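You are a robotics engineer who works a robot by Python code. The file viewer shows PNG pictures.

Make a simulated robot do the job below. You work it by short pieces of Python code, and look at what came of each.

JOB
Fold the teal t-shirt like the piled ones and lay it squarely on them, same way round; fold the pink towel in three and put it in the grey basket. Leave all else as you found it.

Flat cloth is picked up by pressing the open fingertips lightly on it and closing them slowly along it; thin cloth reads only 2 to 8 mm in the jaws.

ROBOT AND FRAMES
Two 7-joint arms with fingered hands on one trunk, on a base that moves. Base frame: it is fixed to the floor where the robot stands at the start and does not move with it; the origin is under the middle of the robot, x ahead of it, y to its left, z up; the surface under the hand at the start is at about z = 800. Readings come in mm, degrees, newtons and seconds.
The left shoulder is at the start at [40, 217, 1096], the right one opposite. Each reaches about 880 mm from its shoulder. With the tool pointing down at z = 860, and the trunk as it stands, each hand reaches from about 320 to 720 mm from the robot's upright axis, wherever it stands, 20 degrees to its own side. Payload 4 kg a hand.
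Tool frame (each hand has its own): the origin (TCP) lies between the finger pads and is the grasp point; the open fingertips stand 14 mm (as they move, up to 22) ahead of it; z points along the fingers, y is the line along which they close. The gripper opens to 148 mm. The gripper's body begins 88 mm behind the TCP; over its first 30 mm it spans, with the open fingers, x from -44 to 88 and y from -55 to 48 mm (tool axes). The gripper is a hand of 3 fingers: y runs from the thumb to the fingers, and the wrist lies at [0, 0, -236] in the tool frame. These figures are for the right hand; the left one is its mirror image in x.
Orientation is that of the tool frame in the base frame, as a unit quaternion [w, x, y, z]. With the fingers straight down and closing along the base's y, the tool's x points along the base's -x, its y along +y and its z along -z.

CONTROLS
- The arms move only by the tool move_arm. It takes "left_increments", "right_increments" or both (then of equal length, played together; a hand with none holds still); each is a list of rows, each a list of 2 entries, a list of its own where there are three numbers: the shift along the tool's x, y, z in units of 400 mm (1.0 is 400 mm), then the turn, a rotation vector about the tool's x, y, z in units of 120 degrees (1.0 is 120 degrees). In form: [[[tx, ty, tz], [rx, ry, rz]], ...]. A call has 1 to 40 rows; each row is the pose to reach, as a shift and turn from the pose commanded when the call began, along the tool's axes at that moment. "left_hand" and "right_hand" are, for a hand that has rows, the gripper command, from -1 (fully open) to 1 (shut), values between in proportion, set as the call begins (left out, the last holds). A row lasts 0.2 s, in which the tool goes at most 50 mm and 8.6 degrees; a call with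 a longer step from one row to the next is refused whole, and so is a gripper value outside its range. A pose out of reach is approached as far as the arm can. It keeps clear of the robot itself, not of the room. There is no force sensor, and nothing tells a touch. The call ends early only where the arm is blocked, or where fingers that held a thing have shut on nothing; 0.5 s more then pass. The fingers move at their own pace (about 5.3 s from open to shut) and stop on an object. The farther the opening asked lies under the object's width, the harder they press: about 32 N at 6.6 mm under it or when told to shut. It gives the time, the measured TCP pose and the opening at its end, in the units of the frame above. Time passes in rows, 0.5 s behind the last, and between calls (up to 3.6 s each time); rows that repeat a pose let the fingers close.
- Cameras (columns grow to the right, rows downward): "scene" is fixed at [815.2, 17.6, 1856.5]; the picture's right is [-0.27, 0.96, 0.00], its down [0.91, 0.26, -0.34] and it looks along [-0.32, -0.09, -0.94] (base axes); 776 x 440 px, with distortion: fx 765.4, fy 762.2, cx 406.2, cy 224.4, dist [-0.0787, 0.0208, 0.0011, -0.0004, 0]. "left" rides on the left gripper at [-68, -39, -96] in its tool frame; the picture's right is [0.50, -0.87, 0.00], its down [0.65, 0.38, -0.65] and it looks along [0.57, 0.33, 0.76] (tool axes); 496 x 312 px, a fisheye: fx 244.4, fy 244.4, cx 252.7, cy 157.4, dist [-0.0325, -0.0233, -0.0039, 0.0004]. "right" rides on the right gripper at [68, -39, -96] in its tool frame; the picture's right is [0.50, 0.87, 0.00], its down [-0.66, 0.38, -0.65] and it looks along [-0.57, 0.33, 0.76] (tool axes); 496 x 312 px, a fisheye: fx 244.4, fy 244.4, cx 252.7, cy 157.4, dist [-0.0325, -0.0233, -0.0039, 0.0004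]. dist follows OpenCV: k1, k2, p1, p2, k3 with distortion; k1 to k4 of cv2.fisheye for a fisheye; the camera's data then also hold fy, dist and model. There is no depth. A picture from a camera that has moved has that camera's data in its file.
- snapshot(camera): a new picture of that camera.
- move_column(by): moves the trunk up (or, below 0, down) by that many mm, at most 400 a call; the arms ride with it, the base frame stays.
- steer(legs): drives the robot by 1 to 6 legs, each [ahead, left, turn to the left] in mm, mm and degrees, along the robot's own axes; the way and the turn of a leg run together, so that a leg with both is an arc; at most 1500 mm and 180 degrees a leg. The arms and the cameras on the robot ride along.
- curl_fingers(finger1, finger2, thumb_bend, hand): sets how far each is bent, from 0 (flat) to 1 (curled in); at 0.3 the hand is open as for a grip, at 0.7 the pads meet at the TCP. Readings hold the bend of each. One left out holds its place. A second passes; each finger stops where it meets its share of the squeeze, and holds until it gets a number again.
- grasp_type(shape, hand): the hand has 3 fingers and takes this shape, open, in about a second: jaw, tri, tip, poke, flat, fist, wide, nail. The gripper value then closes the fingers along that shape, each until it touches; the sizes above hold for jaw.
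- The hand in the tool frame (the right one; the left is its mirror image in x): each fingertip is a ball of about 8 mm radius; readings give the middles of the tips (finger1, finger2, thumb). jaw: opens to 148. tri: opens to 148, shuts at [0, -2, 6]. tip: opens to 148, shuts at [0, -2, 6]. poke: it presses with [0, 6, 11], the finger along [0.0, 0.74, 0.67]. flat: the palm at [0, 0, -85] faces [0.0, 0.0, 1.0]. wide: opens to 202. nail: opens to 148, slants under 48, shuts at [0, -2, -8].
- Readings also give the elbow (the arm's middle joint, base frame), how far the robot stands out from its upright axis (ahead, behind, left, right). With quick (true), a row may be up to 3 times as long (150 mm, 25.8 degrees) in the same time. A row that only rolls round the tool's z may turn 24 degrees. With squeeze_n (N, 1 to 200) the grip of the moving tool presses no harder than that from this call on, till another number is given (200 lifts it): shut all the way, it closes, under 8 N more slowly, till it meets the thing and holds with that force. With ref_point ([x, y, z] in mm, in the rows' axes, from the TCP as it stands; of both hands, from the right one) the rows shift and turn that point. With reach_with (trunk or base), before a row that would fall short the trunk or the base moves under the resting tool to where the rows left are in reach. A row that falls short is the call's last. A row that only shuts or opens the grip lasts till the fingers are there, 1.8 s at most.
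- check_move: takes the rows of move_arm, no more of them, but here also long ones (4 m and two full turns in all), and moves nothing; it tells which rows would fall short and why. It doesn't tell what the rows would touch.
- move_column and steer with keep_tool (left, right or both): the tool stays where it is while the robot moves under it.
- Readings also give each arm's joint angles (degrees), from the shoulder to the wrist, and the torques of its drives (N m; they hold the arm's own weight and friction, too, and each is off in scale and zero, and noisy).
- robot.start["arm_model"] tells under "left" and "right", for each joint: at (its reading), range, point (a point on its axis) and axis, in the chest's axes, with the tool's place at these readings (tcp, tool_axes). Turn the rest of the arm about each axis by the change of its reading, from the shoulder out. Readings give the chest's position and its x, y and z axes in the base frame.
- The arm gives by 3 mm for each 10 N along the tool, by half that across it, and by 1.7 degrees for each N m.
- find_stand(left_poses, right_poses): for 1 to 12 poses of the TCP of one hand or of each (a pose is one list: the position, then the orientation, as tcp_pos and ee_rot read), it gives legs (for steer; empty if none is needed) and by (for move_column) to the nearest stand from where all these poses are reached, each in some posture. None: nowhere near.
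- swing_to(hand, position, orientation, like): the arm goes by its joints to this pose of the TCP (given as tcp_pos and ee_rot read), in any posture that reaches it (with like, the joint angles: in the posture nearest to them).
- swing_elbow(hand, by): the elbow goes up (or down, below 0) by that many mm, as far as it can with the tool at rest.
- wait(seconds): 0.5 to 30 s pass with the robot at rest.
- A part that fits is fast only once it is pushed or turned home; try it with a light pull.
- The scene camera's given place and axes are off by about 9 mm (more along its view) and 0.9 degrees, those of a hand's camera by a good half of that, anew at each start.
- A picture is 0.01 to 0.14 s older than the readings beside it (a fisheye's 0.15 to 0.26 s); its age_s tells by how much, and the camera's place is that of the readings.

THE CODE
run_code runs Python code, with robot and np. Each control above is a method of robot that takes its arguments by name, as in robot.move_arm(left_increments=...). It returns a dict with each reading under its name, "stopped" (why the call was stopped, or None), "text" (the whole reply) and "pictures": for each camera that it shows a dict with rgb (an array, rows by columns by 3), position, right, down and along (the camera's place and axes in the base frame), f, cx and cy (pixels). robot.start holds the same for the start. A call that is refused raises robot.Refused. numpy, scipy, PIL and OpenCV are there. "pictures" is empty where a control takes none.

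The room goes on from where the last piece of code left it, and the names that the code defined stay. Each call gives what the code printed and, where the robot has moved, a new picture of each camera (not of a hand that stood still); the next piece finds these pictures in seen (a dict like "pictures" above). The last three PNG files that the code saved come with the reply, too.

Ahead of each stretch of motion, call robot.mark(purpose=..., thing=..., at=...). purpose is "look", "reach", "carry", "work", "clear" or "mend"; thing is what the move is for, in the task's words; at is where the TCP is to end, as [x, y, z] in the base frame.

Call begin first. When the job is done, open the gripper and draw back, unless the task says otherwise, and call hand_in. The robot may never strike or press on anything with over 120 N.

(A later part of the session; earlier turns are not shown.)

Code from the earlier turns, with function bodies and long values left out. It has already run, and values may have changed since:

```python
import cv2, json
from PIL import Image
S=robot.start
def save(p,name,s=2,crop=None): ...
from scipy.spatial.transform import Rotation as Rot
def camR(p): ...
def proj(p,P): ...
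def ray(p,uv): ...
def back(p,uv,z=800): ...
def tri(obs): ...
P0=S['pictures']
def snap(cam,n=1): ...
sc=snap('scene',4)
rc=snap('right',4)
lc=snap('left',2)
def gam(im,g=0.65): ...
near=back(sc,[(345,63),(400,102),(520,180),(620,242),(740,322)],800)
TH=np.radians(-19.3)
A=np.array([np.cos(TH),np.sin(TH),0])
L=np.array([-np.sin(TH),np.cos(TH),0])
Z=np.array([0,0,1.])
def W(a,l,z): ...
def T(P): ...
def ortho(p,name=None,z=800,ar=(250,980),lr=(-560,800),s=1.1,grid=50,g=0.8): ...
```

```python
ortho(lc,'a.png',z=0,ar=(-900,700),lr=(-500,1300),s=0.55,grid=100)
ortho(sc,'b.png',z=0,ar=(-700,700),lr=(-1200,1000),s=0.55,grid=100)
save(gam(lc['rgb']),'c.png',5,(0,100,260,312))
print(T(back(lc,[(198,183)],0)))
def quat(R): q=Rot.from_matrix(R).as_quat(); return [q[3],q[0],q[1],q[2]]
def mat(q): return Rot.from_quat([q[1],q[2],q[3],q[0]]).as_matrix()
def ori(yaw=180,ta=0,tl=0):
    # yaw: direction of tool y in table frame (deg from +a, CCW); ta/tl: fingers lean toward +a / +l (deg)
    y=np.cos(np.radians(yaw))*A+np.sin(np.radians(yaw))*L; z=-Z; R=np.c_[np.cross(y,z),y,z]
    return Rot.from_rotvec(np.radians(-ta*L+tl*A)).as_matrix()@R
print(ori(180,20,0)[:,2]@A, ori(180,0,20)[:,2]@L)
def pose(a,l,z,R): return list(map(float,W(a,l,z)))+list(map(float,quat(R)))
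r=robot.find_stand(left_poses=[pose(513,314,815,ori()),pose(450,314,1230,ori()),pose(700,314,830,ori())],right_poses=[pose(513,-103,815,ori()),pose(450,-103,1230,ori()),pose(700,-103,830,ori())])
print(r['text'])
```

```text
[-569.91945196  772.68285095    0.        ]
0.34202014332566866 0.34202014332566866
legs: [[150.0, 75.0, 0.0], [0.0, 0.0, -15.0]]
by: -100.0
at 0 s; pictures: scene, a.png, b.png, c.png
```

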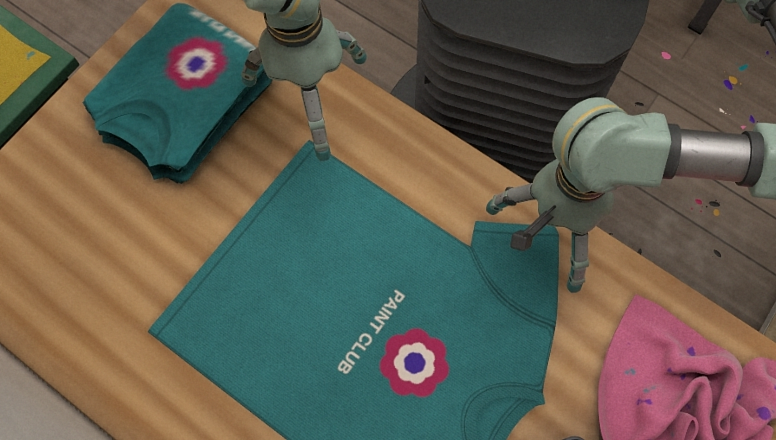

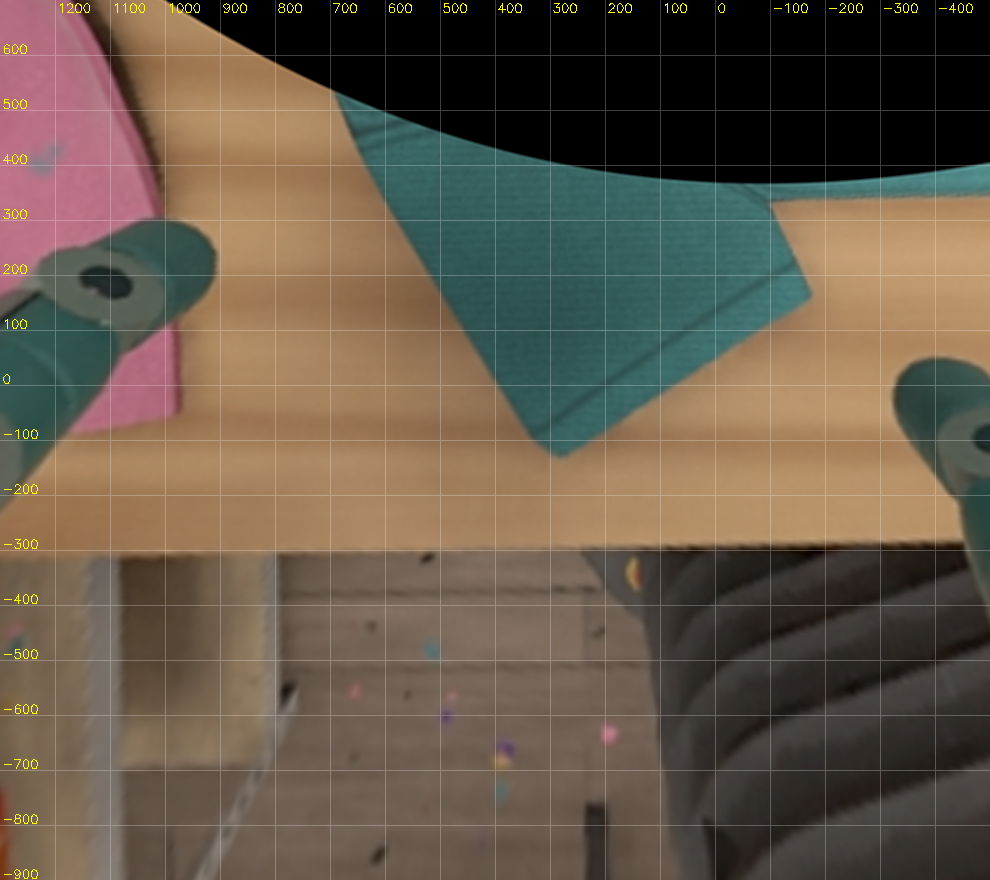

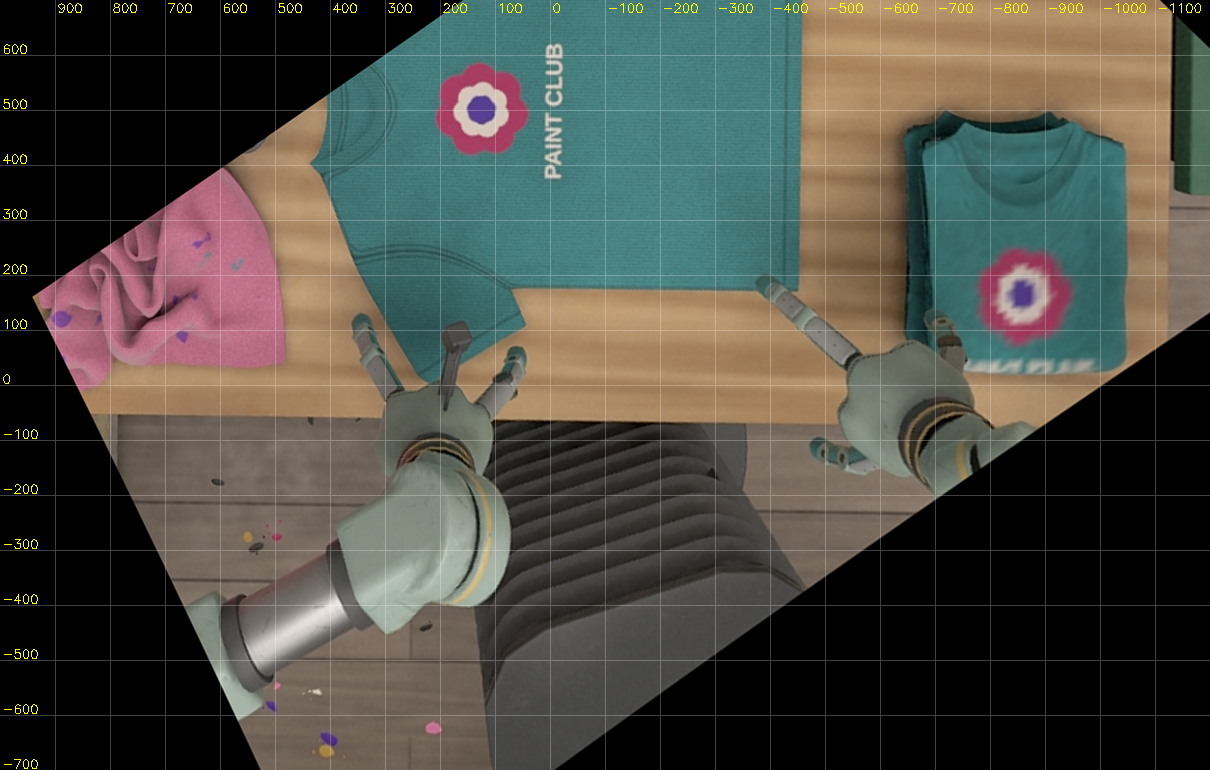

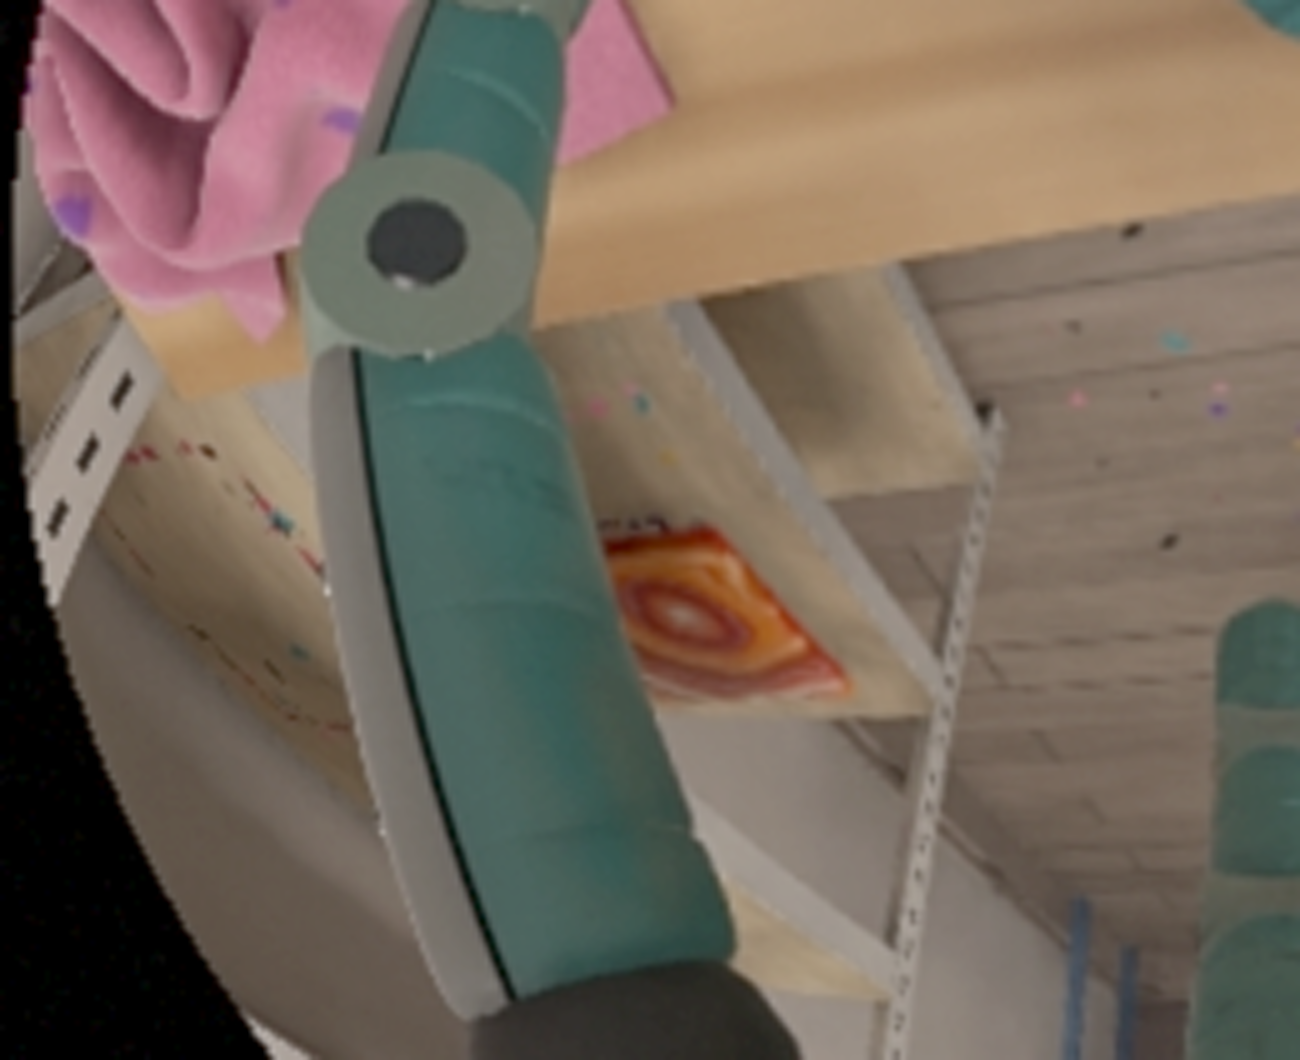

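```python
LOG=[]
cmd={}
def sync(r,hands=('left','right')):
    for h in hands: cmd[h]=(np.array(r[h+'_tcp_pos'],float),mat(r[h+'_ee_rot']))
def rep(r):
    global last
    last=r; LOG.append(r)
    print('t',r['clock'],'stopped',r['stopped'],'base',r['robot x, y, heading'],'chest z',r['chest position'][2])
    for h in ('left','right'):
        p=np.array(r[h+'_tcp_pos']);R=mat(r[h+'_ee_rot'])
        e=T(p-cmd[h][0]).round(1) if h in cmd else None
        er=np.degrees(Rot.from_matrix(cmd[h][1].T@R).magnitude()).round(1) if h in cmd else None
        tips=T(p+np.array(r[h+'_fingertips'])@R.T)
        print(' ',h,T(p).round(1),'err',e,er,'w',r[h+'_width'],'bend',r[h+'_bend'],'tips',tips.round(0).tolist())
        print('     j',r[h+'_joint angles'],'tq',r[h+'_joint torques'],'elb',T(r[h+'_elbow']).round(0))
def leg_to(a,l,head):
    x,y,h=last['robot x, y, heading']; d=W(a,l,0)[:2]-[x,y]; c,s=np.cos(np.radians(h)),np.sin(np.radians(h))
    d=np.array([c*d[0]+s*d[1],-s*d[0]+c*d[1]]); th=np.radians(head-h)
    if abs(th)>1e-4:
        V=np.array([[np.sin(th),-(1-np.cos(th))],[1-np.cos(th),np.sin(th)]])/th; d=np.linalg.solve(V,d)
    return [float(d[0]),float(d[1]),float(head-h)]
last=S
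lg=leg_to(55,105,-19.3);print(lg)
robot.mark(purpose='reach',thing='teal t-shirt',at=W(513,314,815).tolist())
r=robot.steer(legs=[lg]); sync(r); rep(r); print(r['text'])
```

```text
[70.06193620849423, 98.83860109843822, -19.2]
t 2.2 stopped None base [87.2, 87.9, -19.0] chest z 1095.2
  left [490.7 221.1 925.5] err [0. 0. 0.] 0.0 w 147.9 bend [0.3, 0.3, 0.3] tips [[561.0, 263.0, 920.0], [418.0, 262.0, 920.0], [492.0, 139.0, 919.0]]
     j [104.5, 31.4, -96.4, 112.7, -111.1, 104.7, -42.2] tq [18.29, -1.4, 6.14, -1.77, -0.15, -0.17, 0.06] elb [ 410.  490. 1175.]
  right [ 441.9 -121.4 1002.9] err [0. 0. 0.] 0.0 w 147.9 bend [0.3, 0.3, 0.3] tips [[371.0, -80.0, 998.0], [513.0, -81.0, 996.0], [443.0, -203.0, 997.0]]
     j [99.5, 49.6, -72.2, 121.6, -123.1, 137.5, 113.7] tq [20.56, -0.57, 6.26, -3.42, -0.01, -0.01, -0.21] elb [ 346. -367. 1148.]
clock: 2.2
left_tcp_pos: [536.2, 46.5, 925.5]
left_ee_rot: [-0.001, 0.163, 0.987, 0.002]
left_width: 147.9
left_shape: jaw
left_bend: [0.3, 0.3, 0.3]
left_fingertips: [[-70.5, 41.1, 5.8], [71.8, 41.3, 5.8], [-0.3, -82.3, 6.0]]
left_joint angles: [104.5, 31.4, -96.4, 112.7, -111.1, 104.7, -42.2]
left_joint torques: [18.29, -1.4, 6.14, -1.77, -0.15, -0.17, 0.06]
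left_elbow: [549.0, 327.0, 1175.0]
right_tcp_pos: [377.0, -260.6, 1002.9]
right_ee_rot: [-0.001, 0.167, 0.986, 0.0]
right_width: 147.9
right_shape: jaw
right_bend: [0.3, 0.3, 0.3]
right_fingertips: [[70.9, 41.5, 5.5], [-71.0, 40.5, 7.0], [-0.7, -81.2, 6.1]]
right_joint angles: [99.5, 49.6, -72.2, 121.6, -123.1, 137.5, 113.7]
right_joint torques: [20.56, -0.57, 6.26, -3.42, -0.01, -0.01, -0.21]
right_elbow: [205.0, -461.0, 1148.0]
trunk travel left (down, up): [-266.0, 240.0]
robot x, y, heading: [87.2, 87.9, -19.0]
stands out: [530.0, 280.0, 440.0, 550.0]
chest position: [89.8, 82.9, 1095.2]
chest axes: [[0.9438, -0.3305, -0.0041], [0.3305, 0.9438, 0.0007], [0.0037, -0.002, 1.0]]
at 2 s; pictures: scene, right, left
```

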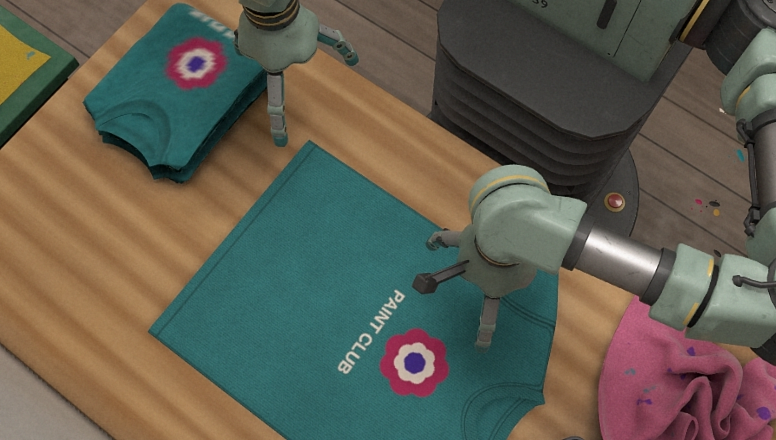

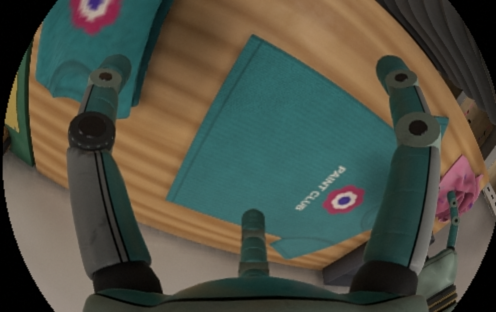

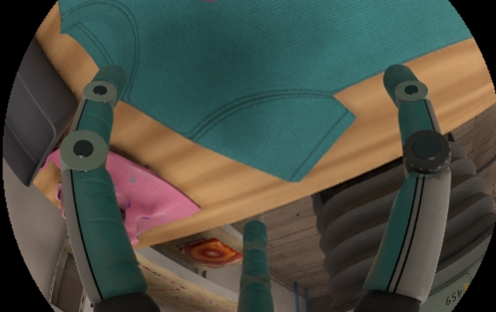

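```python
from scipy.spatial.transform import Slerp
from scipy.interpolate import PchipInterpolator
P1=dict(seen)
def row(h,p,R):
    p0,R0=cmd[h]
    return [(R0.T@(p-p0)/400).tolist(),(Rot.from_matrix(R0.T@R).as_rotvec(degrees=True)/120).tolist()]
def check(**kw):
    a={h+'_increments':[row(h,W(*w[:3]),w[3]) for w in v] for h,v in kw.items()}
    r=robot.check_move(**a); print(r['text']); return r
def plan(wps,v=40,w=7.5,ease=True,n=None):
    # wps: {hand:[(a,l,z,R),...]} same count for each hand; smooth path through them
    hs=list(wps); K=len(wps[hs[0]])
    Ps={h:np.array([cmd[h][0]]+[W(*q[:3]) for q in wps[h]]) for h in hs}
    Rs={h:Rot.from_matrix([cmd[h][1]]+[q[3] for q in wps[h]]) for h in hs}
    vs=np.broadcast_to(v,(K,))
    dt=[max(max(np.linalg.norm(Ps[h][k+1]-Ps[h][k])/vs[k],np.degrees((Rs[h][k].inv()*Rs[h][k+1]).magnitude())/w) for h in hs)+1e-3 for k in range(K)]
    t=np.r_[0,np.cumsum(dt)]
    N=n or max(1,int(np.ceil(t[-1]))+(1 if ease and t[-1]>2 else 0))
    while True:
        if ease and N>3:
            wt=np.ones(N);wt[0]=wt[-1]=0.5; ts=np.cumsum(wt)/wt.sum()*t[-1]
        else: ts=np.arange(1,N+1)/N*t[-1]
        ts=np.minimum(ts,t[-1]); out={};ok=True
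        for h in hs:
            pp=PchipInterpolator(t,T(Ps[h]))(ts); pp=pp[:,:1]*A+pp[:,1:2]*L+pp[:,2:]*Z
            rr=Slerp(t,Rs[h])(ts); out[h]=list(zip(pp,rr.as_matrix()))
            if np.linalg.norm(np.diff(np.r_[[cmd[h][0]],pp],axis=0),axis=1).max()>49: ok=False
            al=Rot.concatenate([Rs[h][0],rr])
            if np.degrees((al[:-1].inv()*al[1:]).magnitude()).max()>8.4: ok=False
        if ok: return out
        N+=1
def play(path,grip=None,quiet=False,**kw):
    hs=list(path); N=len(path[hs[0]])
    for i in range(0,N,40):
        a={h+'_increments':[row(h,p,R) for p,R in path[h][i:i+40]] for h in hs}
        if grip is not None and i==0:
            for h in hs:
                g=grip.get(h) if isinstance(grip,dict) else grip
                if g is not None: a[h+'_hand']=float(g)
        r=robot.move_arm(**a,**kw)
        for h in hs: cmd[h]=path[h][min(N,i+40)-1]
        if r['stopped']:
            print('STOPPED',r['text'][:600]); rep(r); sync(r,hs); return r
    if quiet:
        global last; last=r; LOG.append(r)
    else: rep(r)
    return r
def go(grip=None,v=40,w=7.5,n=None,ease=True,quiet=False,kw={},**wps):
    return play(plan(wps,v,w,ease,n),grip,quiet,**kw)
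D=ori(180)
def flip(l): return [(513,l,870,D),(513,l,818,D),(520,l,950,D),(480,l,1100,ori(180,20)),(420,l,1200,ori(180,30)),(540,l,1050,ori(180,20)),(660,l,920,ori(180,10)),(760,l,830,ori(180,10))]
check(left=flip(314),right=flip(-103))
```

```text
every row is in reach
left fingertips at the last pose, as now bent (base frame): [[807.0, 126.0, 818.0], [760.0, -8.0, 818.0], [898.0, 18.0, 839.0]]
right fingertips at the last pose, as now bent (base frame): [[622.0, -401.0, 818.0], [669.0, -267.0, 818.0], [760.0, -374.0, 840.0]]
at 2 s; pictures: scene
```

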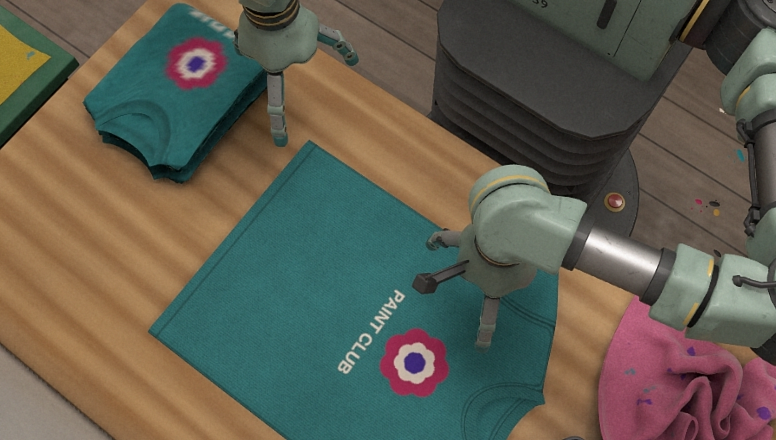

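```python
def G(wd): return 1-2*wd/148.
robot.mark(purpose='reach',thing='teal t-shirt',at=W(513,314,818).tolist())
r=go(left=[(510,305,890,ori(165)),(513,314,850,D)],right=[(505,-105,905,ori(165)),(513,-103,850,D)],grip=G(58))
print(r['left_fingertips'],r['right_fingertips'])
```

```text
t 6.1 stopped None base [87.1, 87.9, -19.0] chest z 1095.2
  left [512.1 314.2 851.1] err [-0.9  0.2  1.1] 0.3 w 58.2 bend [0.54, 0.54, 0.54] tips [[493.0, 346.0, 845.0], [494.0, 282.0, 846.0], [549.0, 314.0, 845.0]]
     j [90.7, 44.5, -92.1, 112.4, -124.6, 107.0, 33.6] tq [17.72, -0.92, 6.79, -0.41, -0.11, -0.05, 0.15] elb [ 374.  559. 1098.]
  right [ 512.2 -102.8  850.4] err [-0.8  0.2  0.4] 0.3 w 57.9 bend [0.55, 0.55, 0.54] tips [[495.0, -135.0, 844.0], [493.0, -71.0, 845.0], [548.0, -103.0, 844.0]]
     j [90.0, 45.4, -91.4, 112.2, -124.8, 107.3, 32.7] tq [24.07, 0.78, 7.92, -0.85, -0.03, 0.05, -0.12] elb [ 371. -347. 1095.]
[[-31.8, 19.3, 6.3], [32.3, 18.3, 5.5], [0.0, -36.6, 6.2]] [[32.1, 17.4, 6.8], [-31.9, 18.8, 5.7], [0.3, -36.0, 6.1]]
at 6 s; pictures: scene, right, left
```

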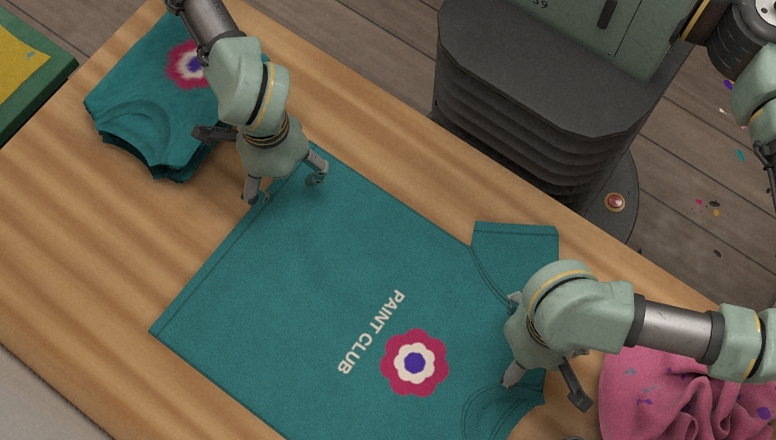

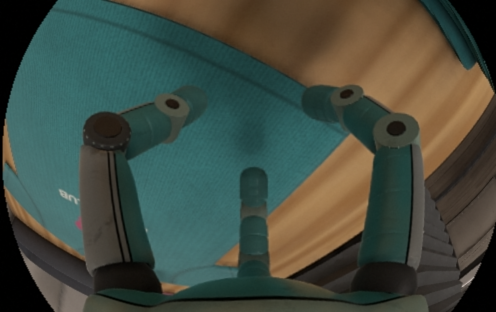

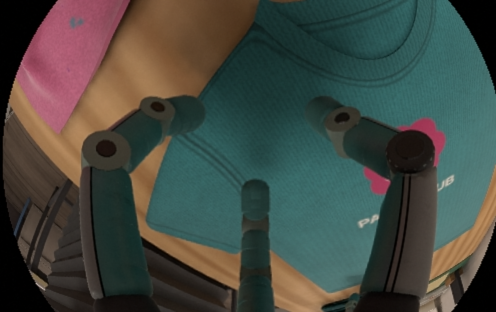

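```python
from scipy.optimize import least_squares
P2=dict(seen)
views=[('scene',sc,None),('right',rc,S),('left',lc,S),('right',P1['right'],LOG[0]),('left',P1['left'],LOG[0]),('right',P2['right'],LOG[1]),('left',P2['left'],LOG[1]),('scene',P2['scene'],None)]
from skimage import measure
```

```text
Traceback (most recent call last):
  File "code9", line 4, in <module>
    from skimage import measure
ModuleNotFoundError: No module named 'skimage'
at 6 s; pictures: none, as the robot has not moved
```

```python
def edgepts(p):
    im=cv2.GaussianBlur(p['rgb'].astype(np.float32),(0,0),0.7)
    f=im[...,0]-im[...,1]; hsv=cv2.cvtColor(im/255,cv2.COLOR_RGB2HSV)
    wood=(hsv[...,0]>18)&(hsv[...,0]<42)&(hsv[...,1]>0.35)&(hsv[...,2]>0.25)
    teal=(hsv[...,0]>165)&(hsv[...,0]<195)&(hsv[...,1]>0.35)&(hsv[...,2]>0.2)
    pts=[]
    for ax in (0,1):
        g=f if ax==1 else f.T; w_=wood if ax==1 else wood.T; t_=teal if ax==1 else teal.T
        ii,jj=np.nonzero(g[:,3:-4]*g[:,4:-3]<0); jj+=3
        for i,j in zip(ii,jj):
            if (w_[i,j-2] and t_[i,j+3]) or (t_[i,j-2] and w_[i,j+3]):
                seg=g[i,j-2:j+4]; m=(seg[0]+seg[-1])/2; s=(seg-m)*np.sign(seg[-1]-seg[0])
                k=np.nonzero((s[:-1]<=0)&(s[1:]>0))[0]
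                if len(k)==1:
                    x=j-2+k[0]+(-s[k[0]])/(s[k[0]+1]-s[k[0]])
                    pts.append((x,i) if ax==1 else (i,x))
    return np.array(pts)
def adj(p,d):
    q=dict(p); Rc=camR(p); q['position']=p['position']+Rc.T@d[:3]
    Rn=Rot.from_rotvec(np.radians(d[3:6])).as_matrix()@Rc
    q['right'],q['down'],q['along']=Rn; return q
poly0=np.array([[429,-133],[429,162],[391,149],[333,256],[455,326],[556,366],[668,366],[769,326],[891,256],[833,149],[795,162],[795,-133]],float)
segs=[(0,1),(1,2),(2,3),(3,4),(4,5),(6,7),(7,8),(8,9),(9,10),(10,11),(11,0)]
def segd(Q,poly):
    ds=[]
    for i,j in segs:
        a,b=poly[i],poly[j];u=(b-a);Ln=np.linalg.norm(u);u=u/Ln;t=(Q-a)@u;n=(Q-a)@np.array([-u[1],u[0]])
        ds.append(np.where((t>6)&(t<Ln-6),n,1e3))
    ds=np.array(ds);k=np.abs(ds).argmin(0);return ds[k,np.arange(len(Q))],k
data=[]
for nm,p,_ in views:
    uv=edgepts(p);Q=T(back(p,uv,797))[:,:2];d,k=segd(Q,poly0);ok=np.abs(d)<10
    uv=uv[ok];k=k[ok]
    # mm per px across the edge
    nrm=np.array([[-(poly0[j]-poly0[i])[1],(poly0[j]-poly0[i])[0]] for i,j in segs]);nrm/=np.linalg.norm(nrm,axis=1)[:,None]
    Q=T(back(p,uv,797))[:,:2];J=[((T(back(p,uv+e,797))[:,:2]-Q)*nrm[k]).sum(1) for e in ([1,0],[0,1])]
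    data.append((nm,p,uv,k,np.hypot(*J)));print(nm,len(uv))
idx={'scene':0,'right':6,'left':12}
def res(x):
    poly=poly0+x[19:].reshape(-1,2);zt=x[18];out=[]
    a=np.array([poly[i] for i,j in segs]);u=np.array([poly[j]-poly[i] for i,j in segs]);n=np.c_[-u[:,1],u[:,0]]/np.linalg.norm(u,axis=1)[:,None]
    for nm,p,uv,k,sc_ in data:
        Q=T(back(adj(p,x[idx[nm]:idx[nm]+6]),uv,zt))[:,:2]
        out.append(((Q-a[k])*n[k]).sum(1)/sc_*0.4)
    pr=np.r_[x[:3]/[6,6,9],x[3:6]/.6,x[6:9]/3,x[9:12]/.35,x[12:15]/3,x[15:18]/.35,x[19:]/10]
    return np.r_[np.concatenate(out),pr]
x0=np.zeros(19+24);x0[18]=797
so=least_squares(res,x0,loss='soft_l1',f_scale=0.4);x=so.x
print(x[:18].reshape(3,6).round(2),x[18]);print((poly0+x[19:].reshape(-1,2)).round(1));print(np.median(np.abs(so.fun))/0.4, np.sqrt(np.linalg.inv(so.jac.T@so.jac)[18,18]))
CAL={k:x[i:i+6] for k,i in idx.items()}
```

```text
scene 928
right 500
left 426
right 382
left 332
right 227
left 98
scene 763
[[ 1.320e+00 -4.600e-01  2.167e+01  7.000e-02 -1.000e-02  7.200e-01]
 [-2.000e-02  2.950e+00 -1.420e+00  2.000e-01  2.000e-02 -2.600e-01]
 [ 3.420e+00 -2.900e-01  5.460e+00 -5.700e-01  6.900e-01 -6.100e-01]] 799.5519086183402
[[ 429.4 -128.6]
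 [ 429.   164.5]
 [ 391.3  147.5]
 [ 326.9  250.6]
 [ 444.   319.8]
 [ 556.8  363.8]
 [ 667.1  363.5]
 [ 767.6  320.8]
 [ 890.7  256.2]
 [ 834.8  148. ]
 [ 790.5  162.3]
 [ 790.7 -128.5]]
0.12604531247554623 4.17150324669314
at 6 s; pictures: none, as the robot has not moved
```

```python
def cal(p,cam): return adj(p,CAL[cam])
r=go(left=[(513,309,824,D),(513,309,812,D)],right=[(513,-98,824,D),(513,-98,812,D)],v=[20,5],ease=False)
print(r['left_fingertips'],r['right_fingertips'])
```

```text
t 7.2 stopped None base [87.1, 87.9, -19.0] chest z 1095.3
  left [512.5 309.2 815.3] err [-0.5  0.2  3.3] 0.3 w 58.5 bend [0.54, 0.55, 0.54] tips [[493.0, 341.0, 809.0], [494.0, 277.0, 810.0], [549.0, 309.0, 809.0]]
     j [86.3, 43.5, -93.0, 111.5, -127.3, 103.6, 35.6] tq [14.93, -1.38, 5.19, -0.19, -0.13, -0.23, -0.02] elb [ 378.  555. 1076.]
  right [512.5 -97.8 816. ] err [-0.5  0.2  4. ] 0.3 w 58.4 bend [0.55, 0.55, 0.54] tips [[495.0, -130.0, 811.0], [494.0, -66.0, 810.0], [549.0, -98.0, 810.0]]
     j [85.8, 44.4, -92.3, 111.3, -127.4, 104.0, 34.6] tq [18.84, 0.97, 4.91, -1.14, -0.02, -0.2, -0.19] elb [ 374. -342. 1074.]
[[-31.8, 19.3, 6.3], [32.3, 18.3, 5.5], [0.0, -36.6, 6.2]] [[31.9, 17.5, 5.4], [-31.9, 18.8, 5.7], [0.3, -36.0, 6.1]]
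at 7 s; pictures: scene, right, left
```

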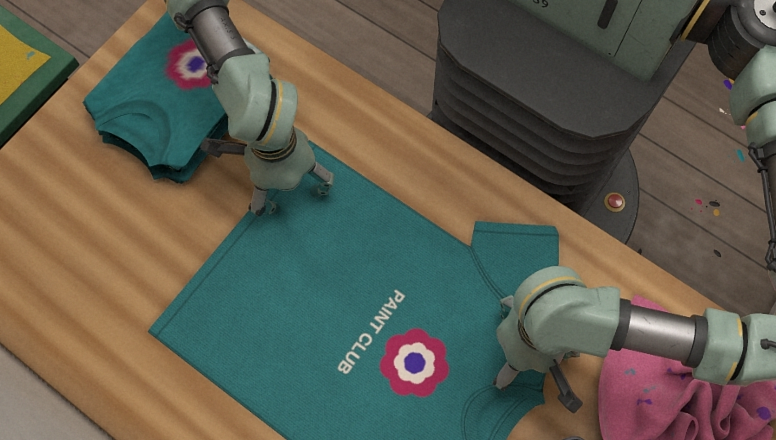

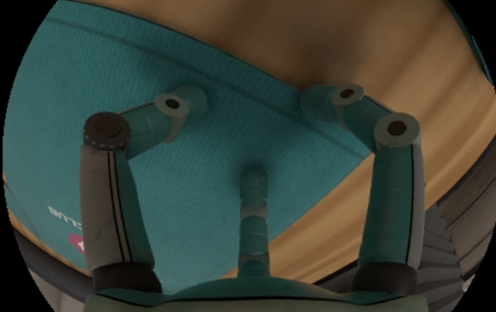

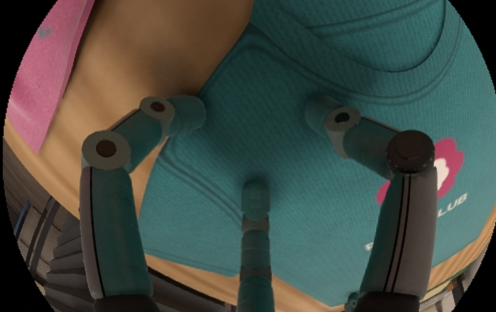

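```python
def hold(hs,n,grip=None,quiet=False,**kw): return play({h:[cmd[h]]*n for h in hs},grip,quiet,**kw)
B=('left','right')
r=hold(B,4,grip=1)
print(r['left_fingertips'],r['right_fingertips']);print(r['text'][:300])
```

```text
t 11.0 stopped None base [87.1, 87.9, -19.0] chest z 1095.2
  left [513.  308.9 815.4] err [ 0.  -0.1  3.4] 0.5 w 6.6 bend [0.68, 0.7, 0.7] tips [[504.0, 317.0, 810.0], [507.0, 299.0, 816.0], [517.0, 309.0, 811.0]]
     j [86.4, 43.4, -93.1, 111.6, -127.5, 103.6, 35.6] tq [14.16, -0.92, 4.05, -0.78, -0.1, 0.08, 0.18] elb [ 378.  554. 1076.]
  right [513.2 -96.6 815.3] err [0.2 1.4 3.3] 0.4 w 6.6 bend [0.68, 0.69, 0.7] tips [[504.0, -105.0, 810.0], [505.0, -85.0, 812.0], [517.0, -96.0, 811.0]]
     j [85.7, 44.4, -92.1, 111.4, -127.4, 103.7, 34.7] tq [19.19, 2.74, 4.94, -1.28, -0.11, 0.32, -0.21] elb [ 374. -342. 1074.]
[[-7.9, 8.8, 5.4], [9.8, 5.7, -0.5], [0.1, -4.0, 4.9]] [[8.3, 9.2, 5.2], [-11.3, 7.7, 3.4], [-0.7, -3.8, 4.4]]
clock: 11.0
left_tcp_pos: [586.3, 122.0, 815.4]
left_ee_rot: [0.002, -0.576, 0.817, -0.002]
left_width: 6.6
left_shape: jaw
left_bend: [0.68, 0.7, 0.7]
left_fingertips: [[-7.9, 8.8, 5.4], [9.8, 5.7, -0.5], [0.1, -4.0, 4.9]]
left_joint angles: [86.4, 43.4, -93.1, 111.6, -127.5, 103.6, 35.6]
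left_join
at 11 s; pictures: scene, right, left
```

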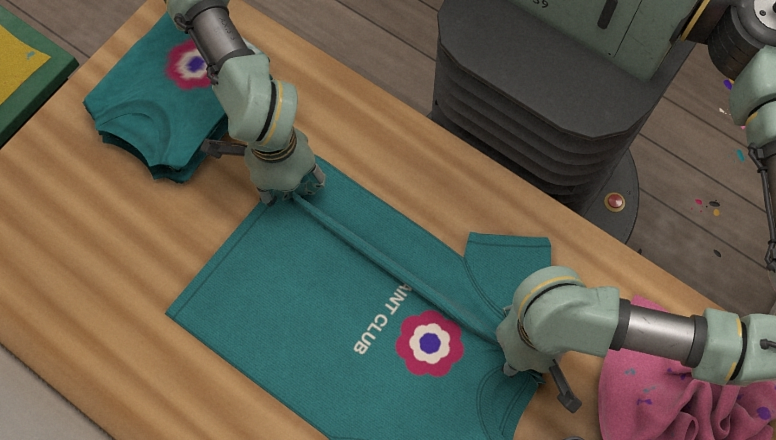

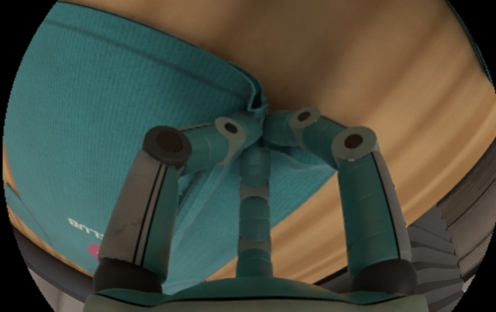

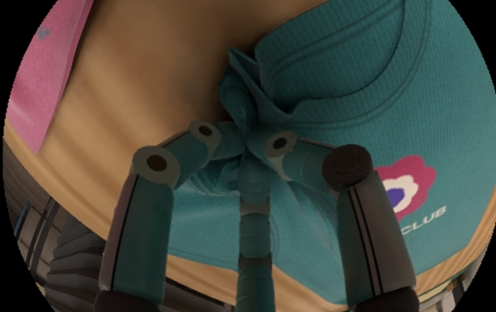

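```python
lL,lR=307,-95
def both(pts,lL,lR): return dict(left=[(a,lL,z,R) for a,z,R in pts],right=[(a,lR,z,R) for a,z,R in pts])
robot.mark(purpose='work',thing='teal t-shirt',at=W(420,lL,1195).tolist())
r=go(**both([(516,850,D),(525,950,ori(180,5)),(490,1110,ori(180,17)),(420,1195,ori(180,25))],lL,lR),v=[15,30,30,22])
```

```text
t 15.0 stopped None base [87.1, 87.9, -19.0] chest z 1095.2
  left [ 418.9  307.9 1196.2] err [-1.1  0.9  1.2] 0.4 w 6.2 bend [0.68, 0.71, 0.7] tips [[413.0, 315.0, 1187.0], [413.0, 298.0, 1194.0], [425.0, 308.0, 1193.0]]
     j [135.6, 45.1, -77.7, 118.8, -112.5, 133.1, 29.8] tq [11.68, -3.77, 2.99, -4.13, -0.78, -0.13, 0.12] elb [ 283.  563. 1300.]
  right [ 419.3  -94.8 1196.2] err [-0.7  0.2  1.2] 0.3 w 6.5 bend [0.69, 0.69, 0.7] tips [[413.0, -103.0, 1188.0], [414.0, -84.0, 1190.0], [425.0, -94.0, 1194.0]]
     j [135.5, 45.6, -77.7, 118.6, -113.1, 134.0, 28.6] tq [14.96, -4.74, 3.75, -7.04, -0.59, 0.03, -0.26] elb [ 282. -348. 1298.]
at 15 s; pictures: scene, right, left
```

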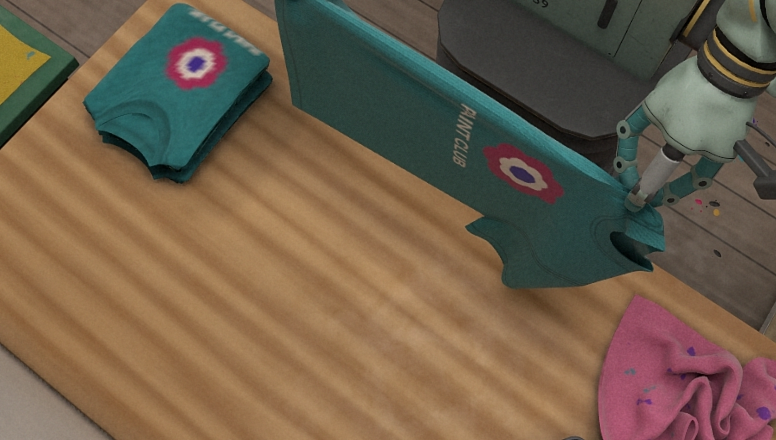

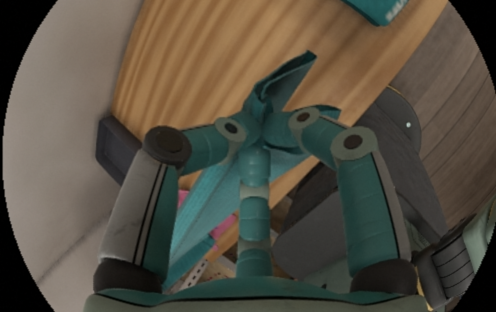

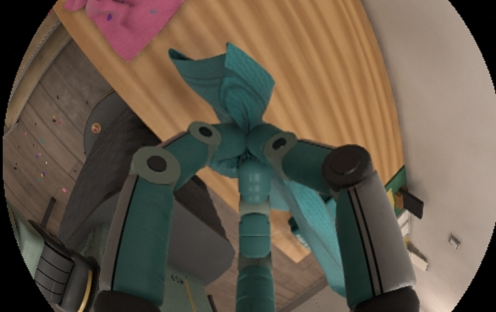

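```python
P3=dict(seen)
scP=snap('scene',4)
save(gam(scP['rgb'],.8),'a.png',3,(260,0,720,330))
save(gam(seen['left']['rgb'],.8),'b.png',3)
save(gam(seen['right']['rgb'],.8),'c.png',3)
def onplane_a(p,uv,a):
    d=ray(p,uv);t=(a-p['position']@A)/(d@A);return T(p['position']+d*t[:,None]).round(0)
print(onplane_a(cal(scP,'scene'),[(293,105),(484,215),(466,227),(508,287),(503,262),(652,268)],420))
```

```text
[[ 420. -154.  865.]
 [ 420.  168.  918.]
 [ 420.  148.  838.]
 [ 420.  237.  711.]
 [ 420.  215.  800.]
 [ 420.  364. 1067.]]
at 18 s; pictures: a.png, b.png, c.png
```

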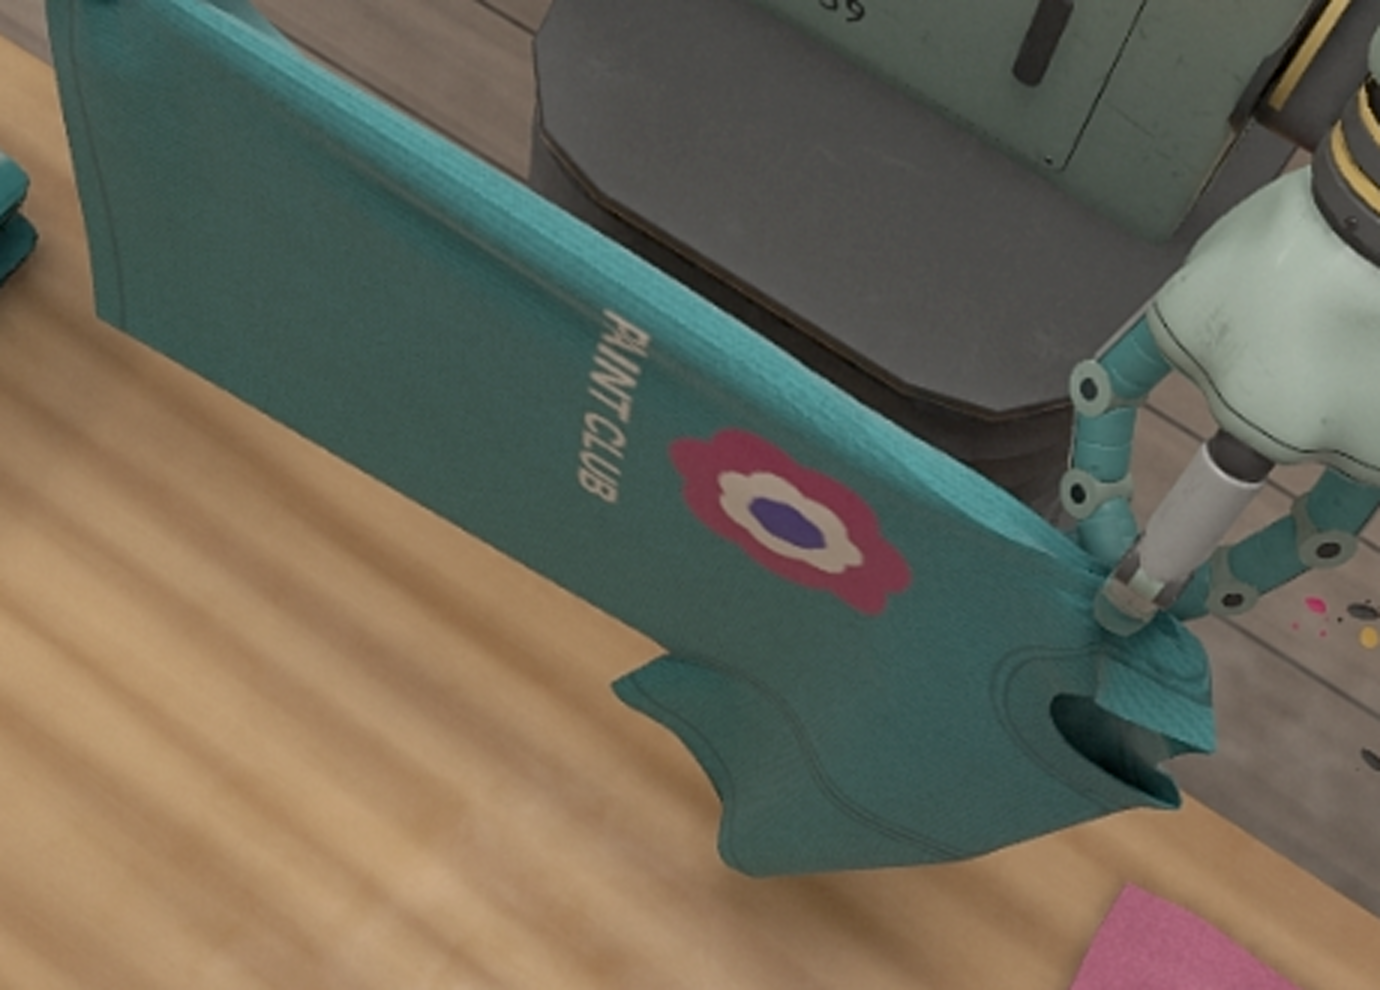

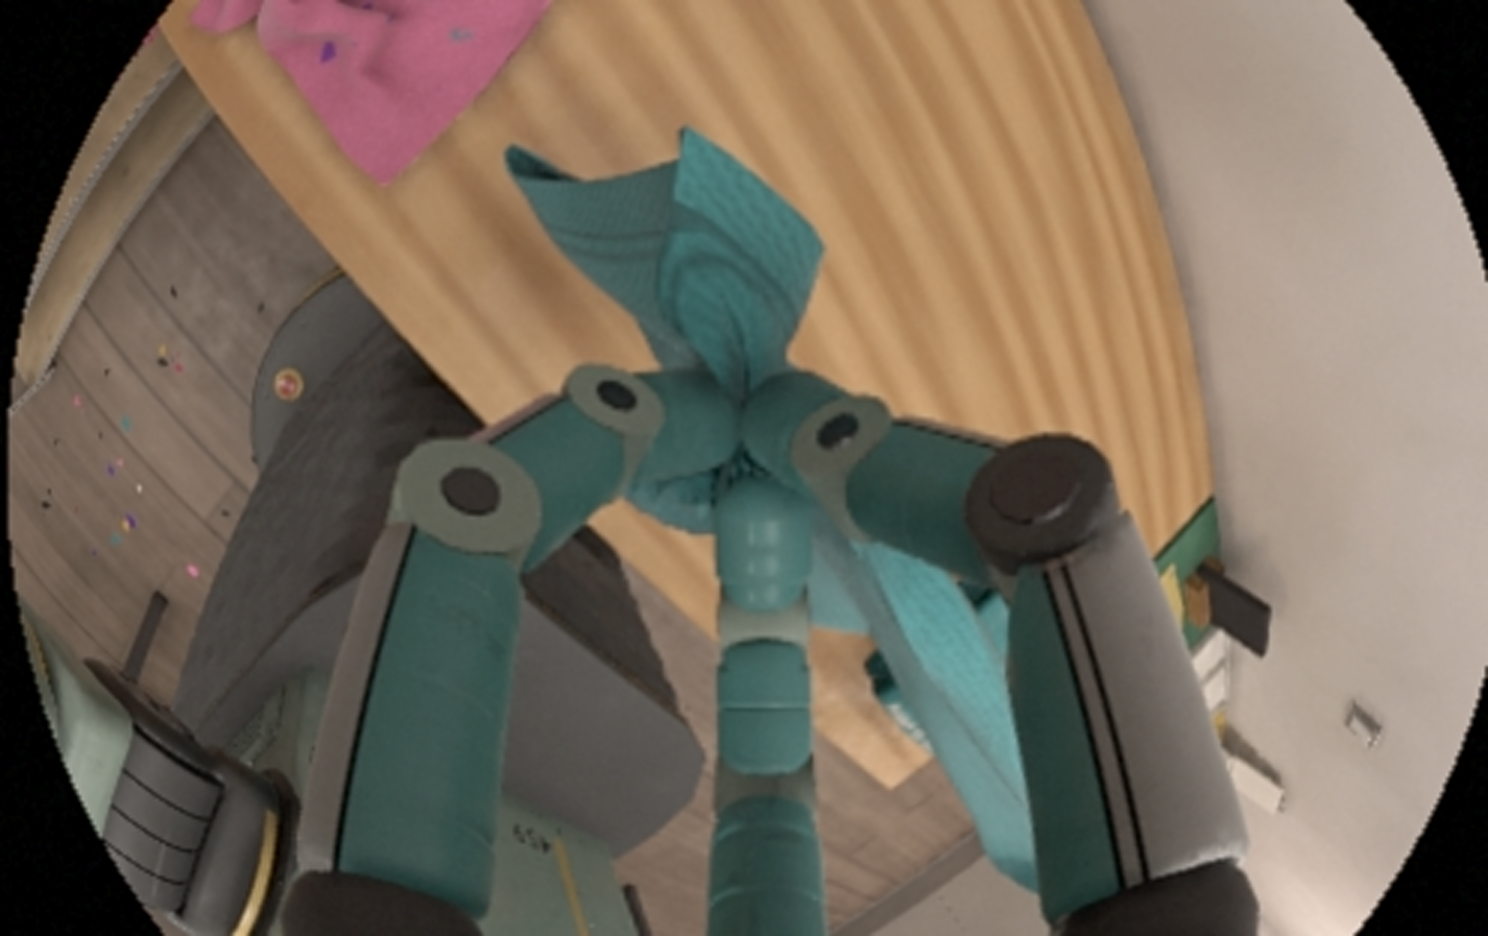

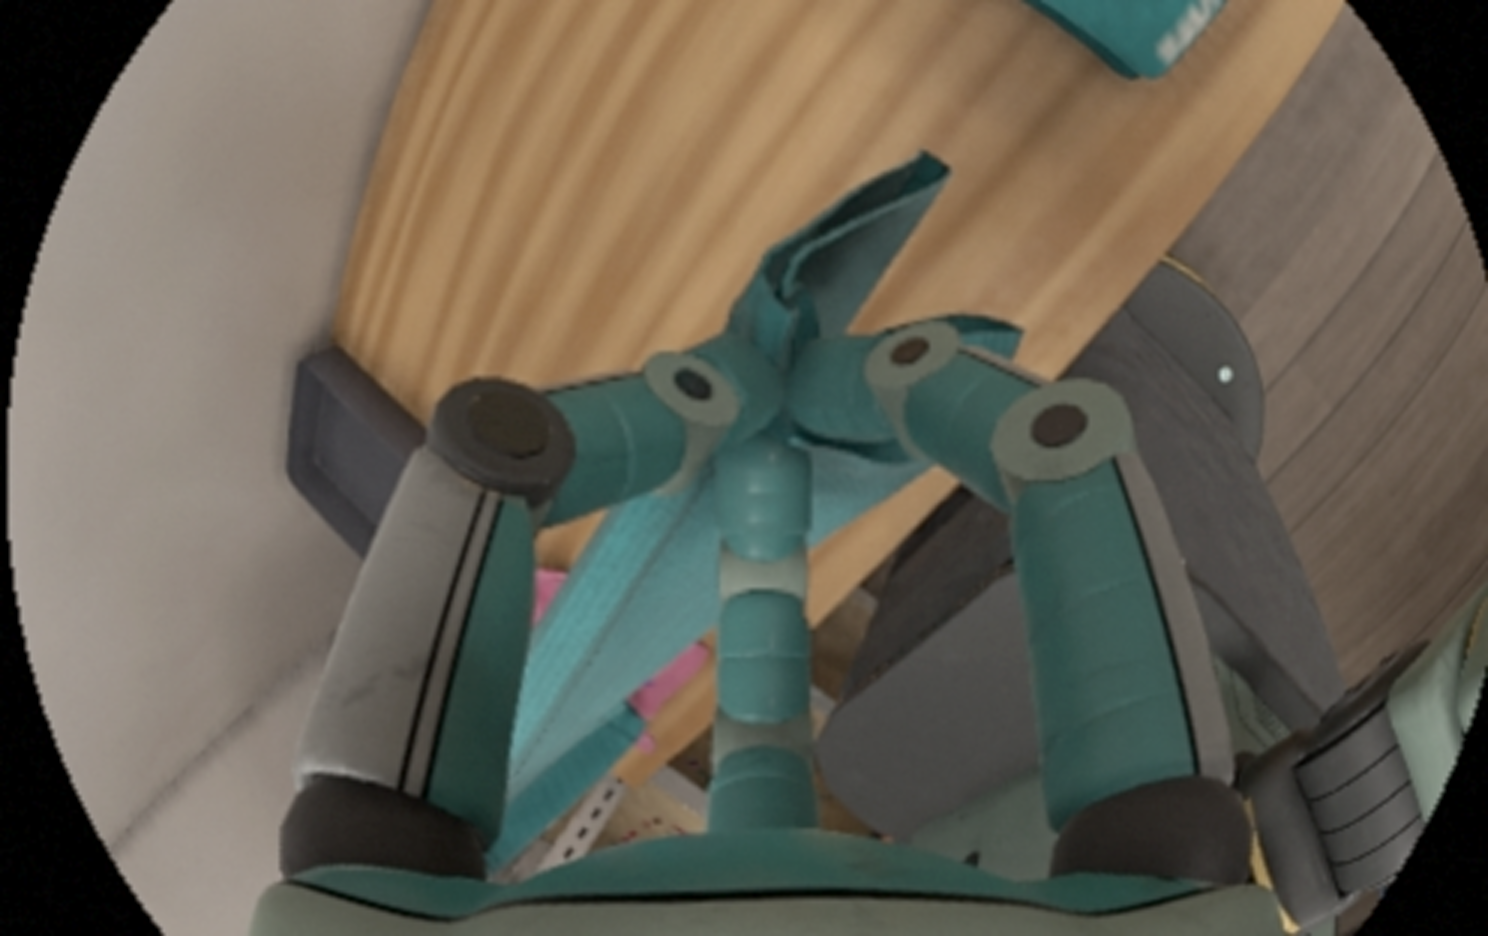

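```python
pts=[(365,1185,ori(180,25)),(395,1160,ori(180,24)),(500,1110,ori(180,20)),(590,1020,ori(180,14)),(680,905,ori(180,6)),(730,840,D),(738,826,D)]
check(**both(pts,lL,lR))
check(**both(pts[:-2]+[(720,826,ori(180,-12))],lL,lR))
```

```text
every row is in reach
left fingertips at the last pose, as now bent (base frame): [[790.0, 56.0, 821.0], [787.0, 39.0, 827.0], [801.0, 45.0, 822.0]]
right fingertips at the last pose, as now bent (base frame): [[654.0, -337.0, 822.0], [662.0, -320.0, 824.0], [668.0, -334.0, 822.0]]
left hand would fall short: row 6 (row 6: the arm is stretched; short by 23.0 mm and 5.0 degrees; no clear posture reaches the last pose from here; it does with the base 100.0 mm ahead and 0.0 to the left; it does with the tool turned by [-10.0, -28.0, 0.0] degrees about the base axes; with reach_with the robot looks for a place from which the rows are in reach)
right hand would fall short: row 6 (row 6: the arm is stretched; short by 23.0 mm and 5.0 degrees; no clear posture reaches the last pose from here; it does with the base 100.0 mm ahead and 0.0 to the left; it does with the tool turned by [-10.0, -28.0, 0.0] degrees about the base axes; with reach_with the robot looks for a place from which the rows are in reach)
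left fingertips at the last pose, as now bent (base frame): [[772.0, 62.0, 823.0], [771.0, 45.0, 828.0], [783.0, 51.0, 821.0]]
right fingertips at the last pose, as now bent (base frame): [[636.0, -331.0, 824.0], [644.0, -314.0, 826.0], [650.0, -328.0, 822.0]]
at 18 s; pictures: scene
```

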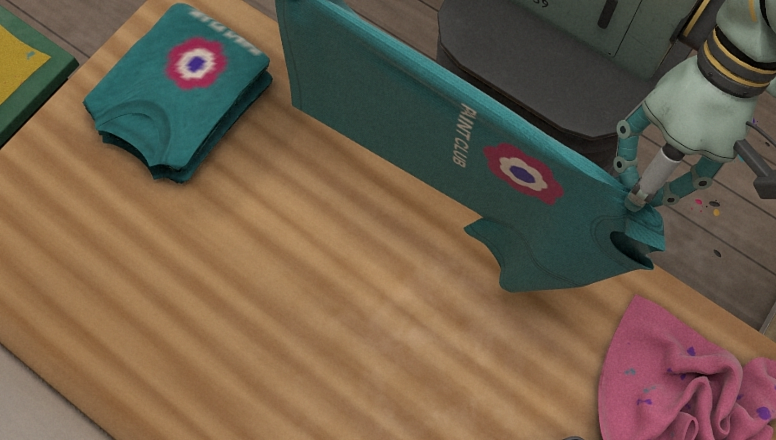

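```python
lL,lR=287,-115
robot.mark(purpose='work',thing='teal t-shirt',at=W(738,lL,826).tolist())
r=go(**both(pts[:4],lL,lR),v=[18,20,25,25])
save(gam(seen['scene']['rgb'],.8),'a.png',2)
```

```text
t 21.4 stopped None base [87.1, 87.9, -19.0] chest z 1095.2
  left [ 589.6  286.8 1020.8] err [-0.4 -0.2  0.8] 0.4 w 6.2 bend [0.68, 0.71, 0.7] tips [[582.0, 294.0, 1013.0], [583.0, 277.0, 1019.0], [595.0, 287.0, 1017.0]]
     j [109.3, 37.3, -89.2, 100.5, -122.6, 113.5, 25.8] tq [18.17, -1.56, 5.73, -2.44, -0.73, -0.06, 0.11] elb [ 384.  522. 1199.]
  right [ 589.5 -114.5 1021. ] err [-0.5  0.5  1. ] 0.3 w 6.5 bend [0.69, 0.69, 0.7] tips [[582.0, -123.0, 1014.0], [583.0, -103.0, 1016.0], [594.0, -114.0, 1018.0]]
     j [109.5, 42.8, -89.4, 100.7, -123.2, 114.5, 20.1] tq [23.34, -1.02, 6.92, -3.4, -0.73, -0.1, -0.2] elb [ 365. -334. 1193.]
at 22 s; pictures: scene, right, left, a.png
```

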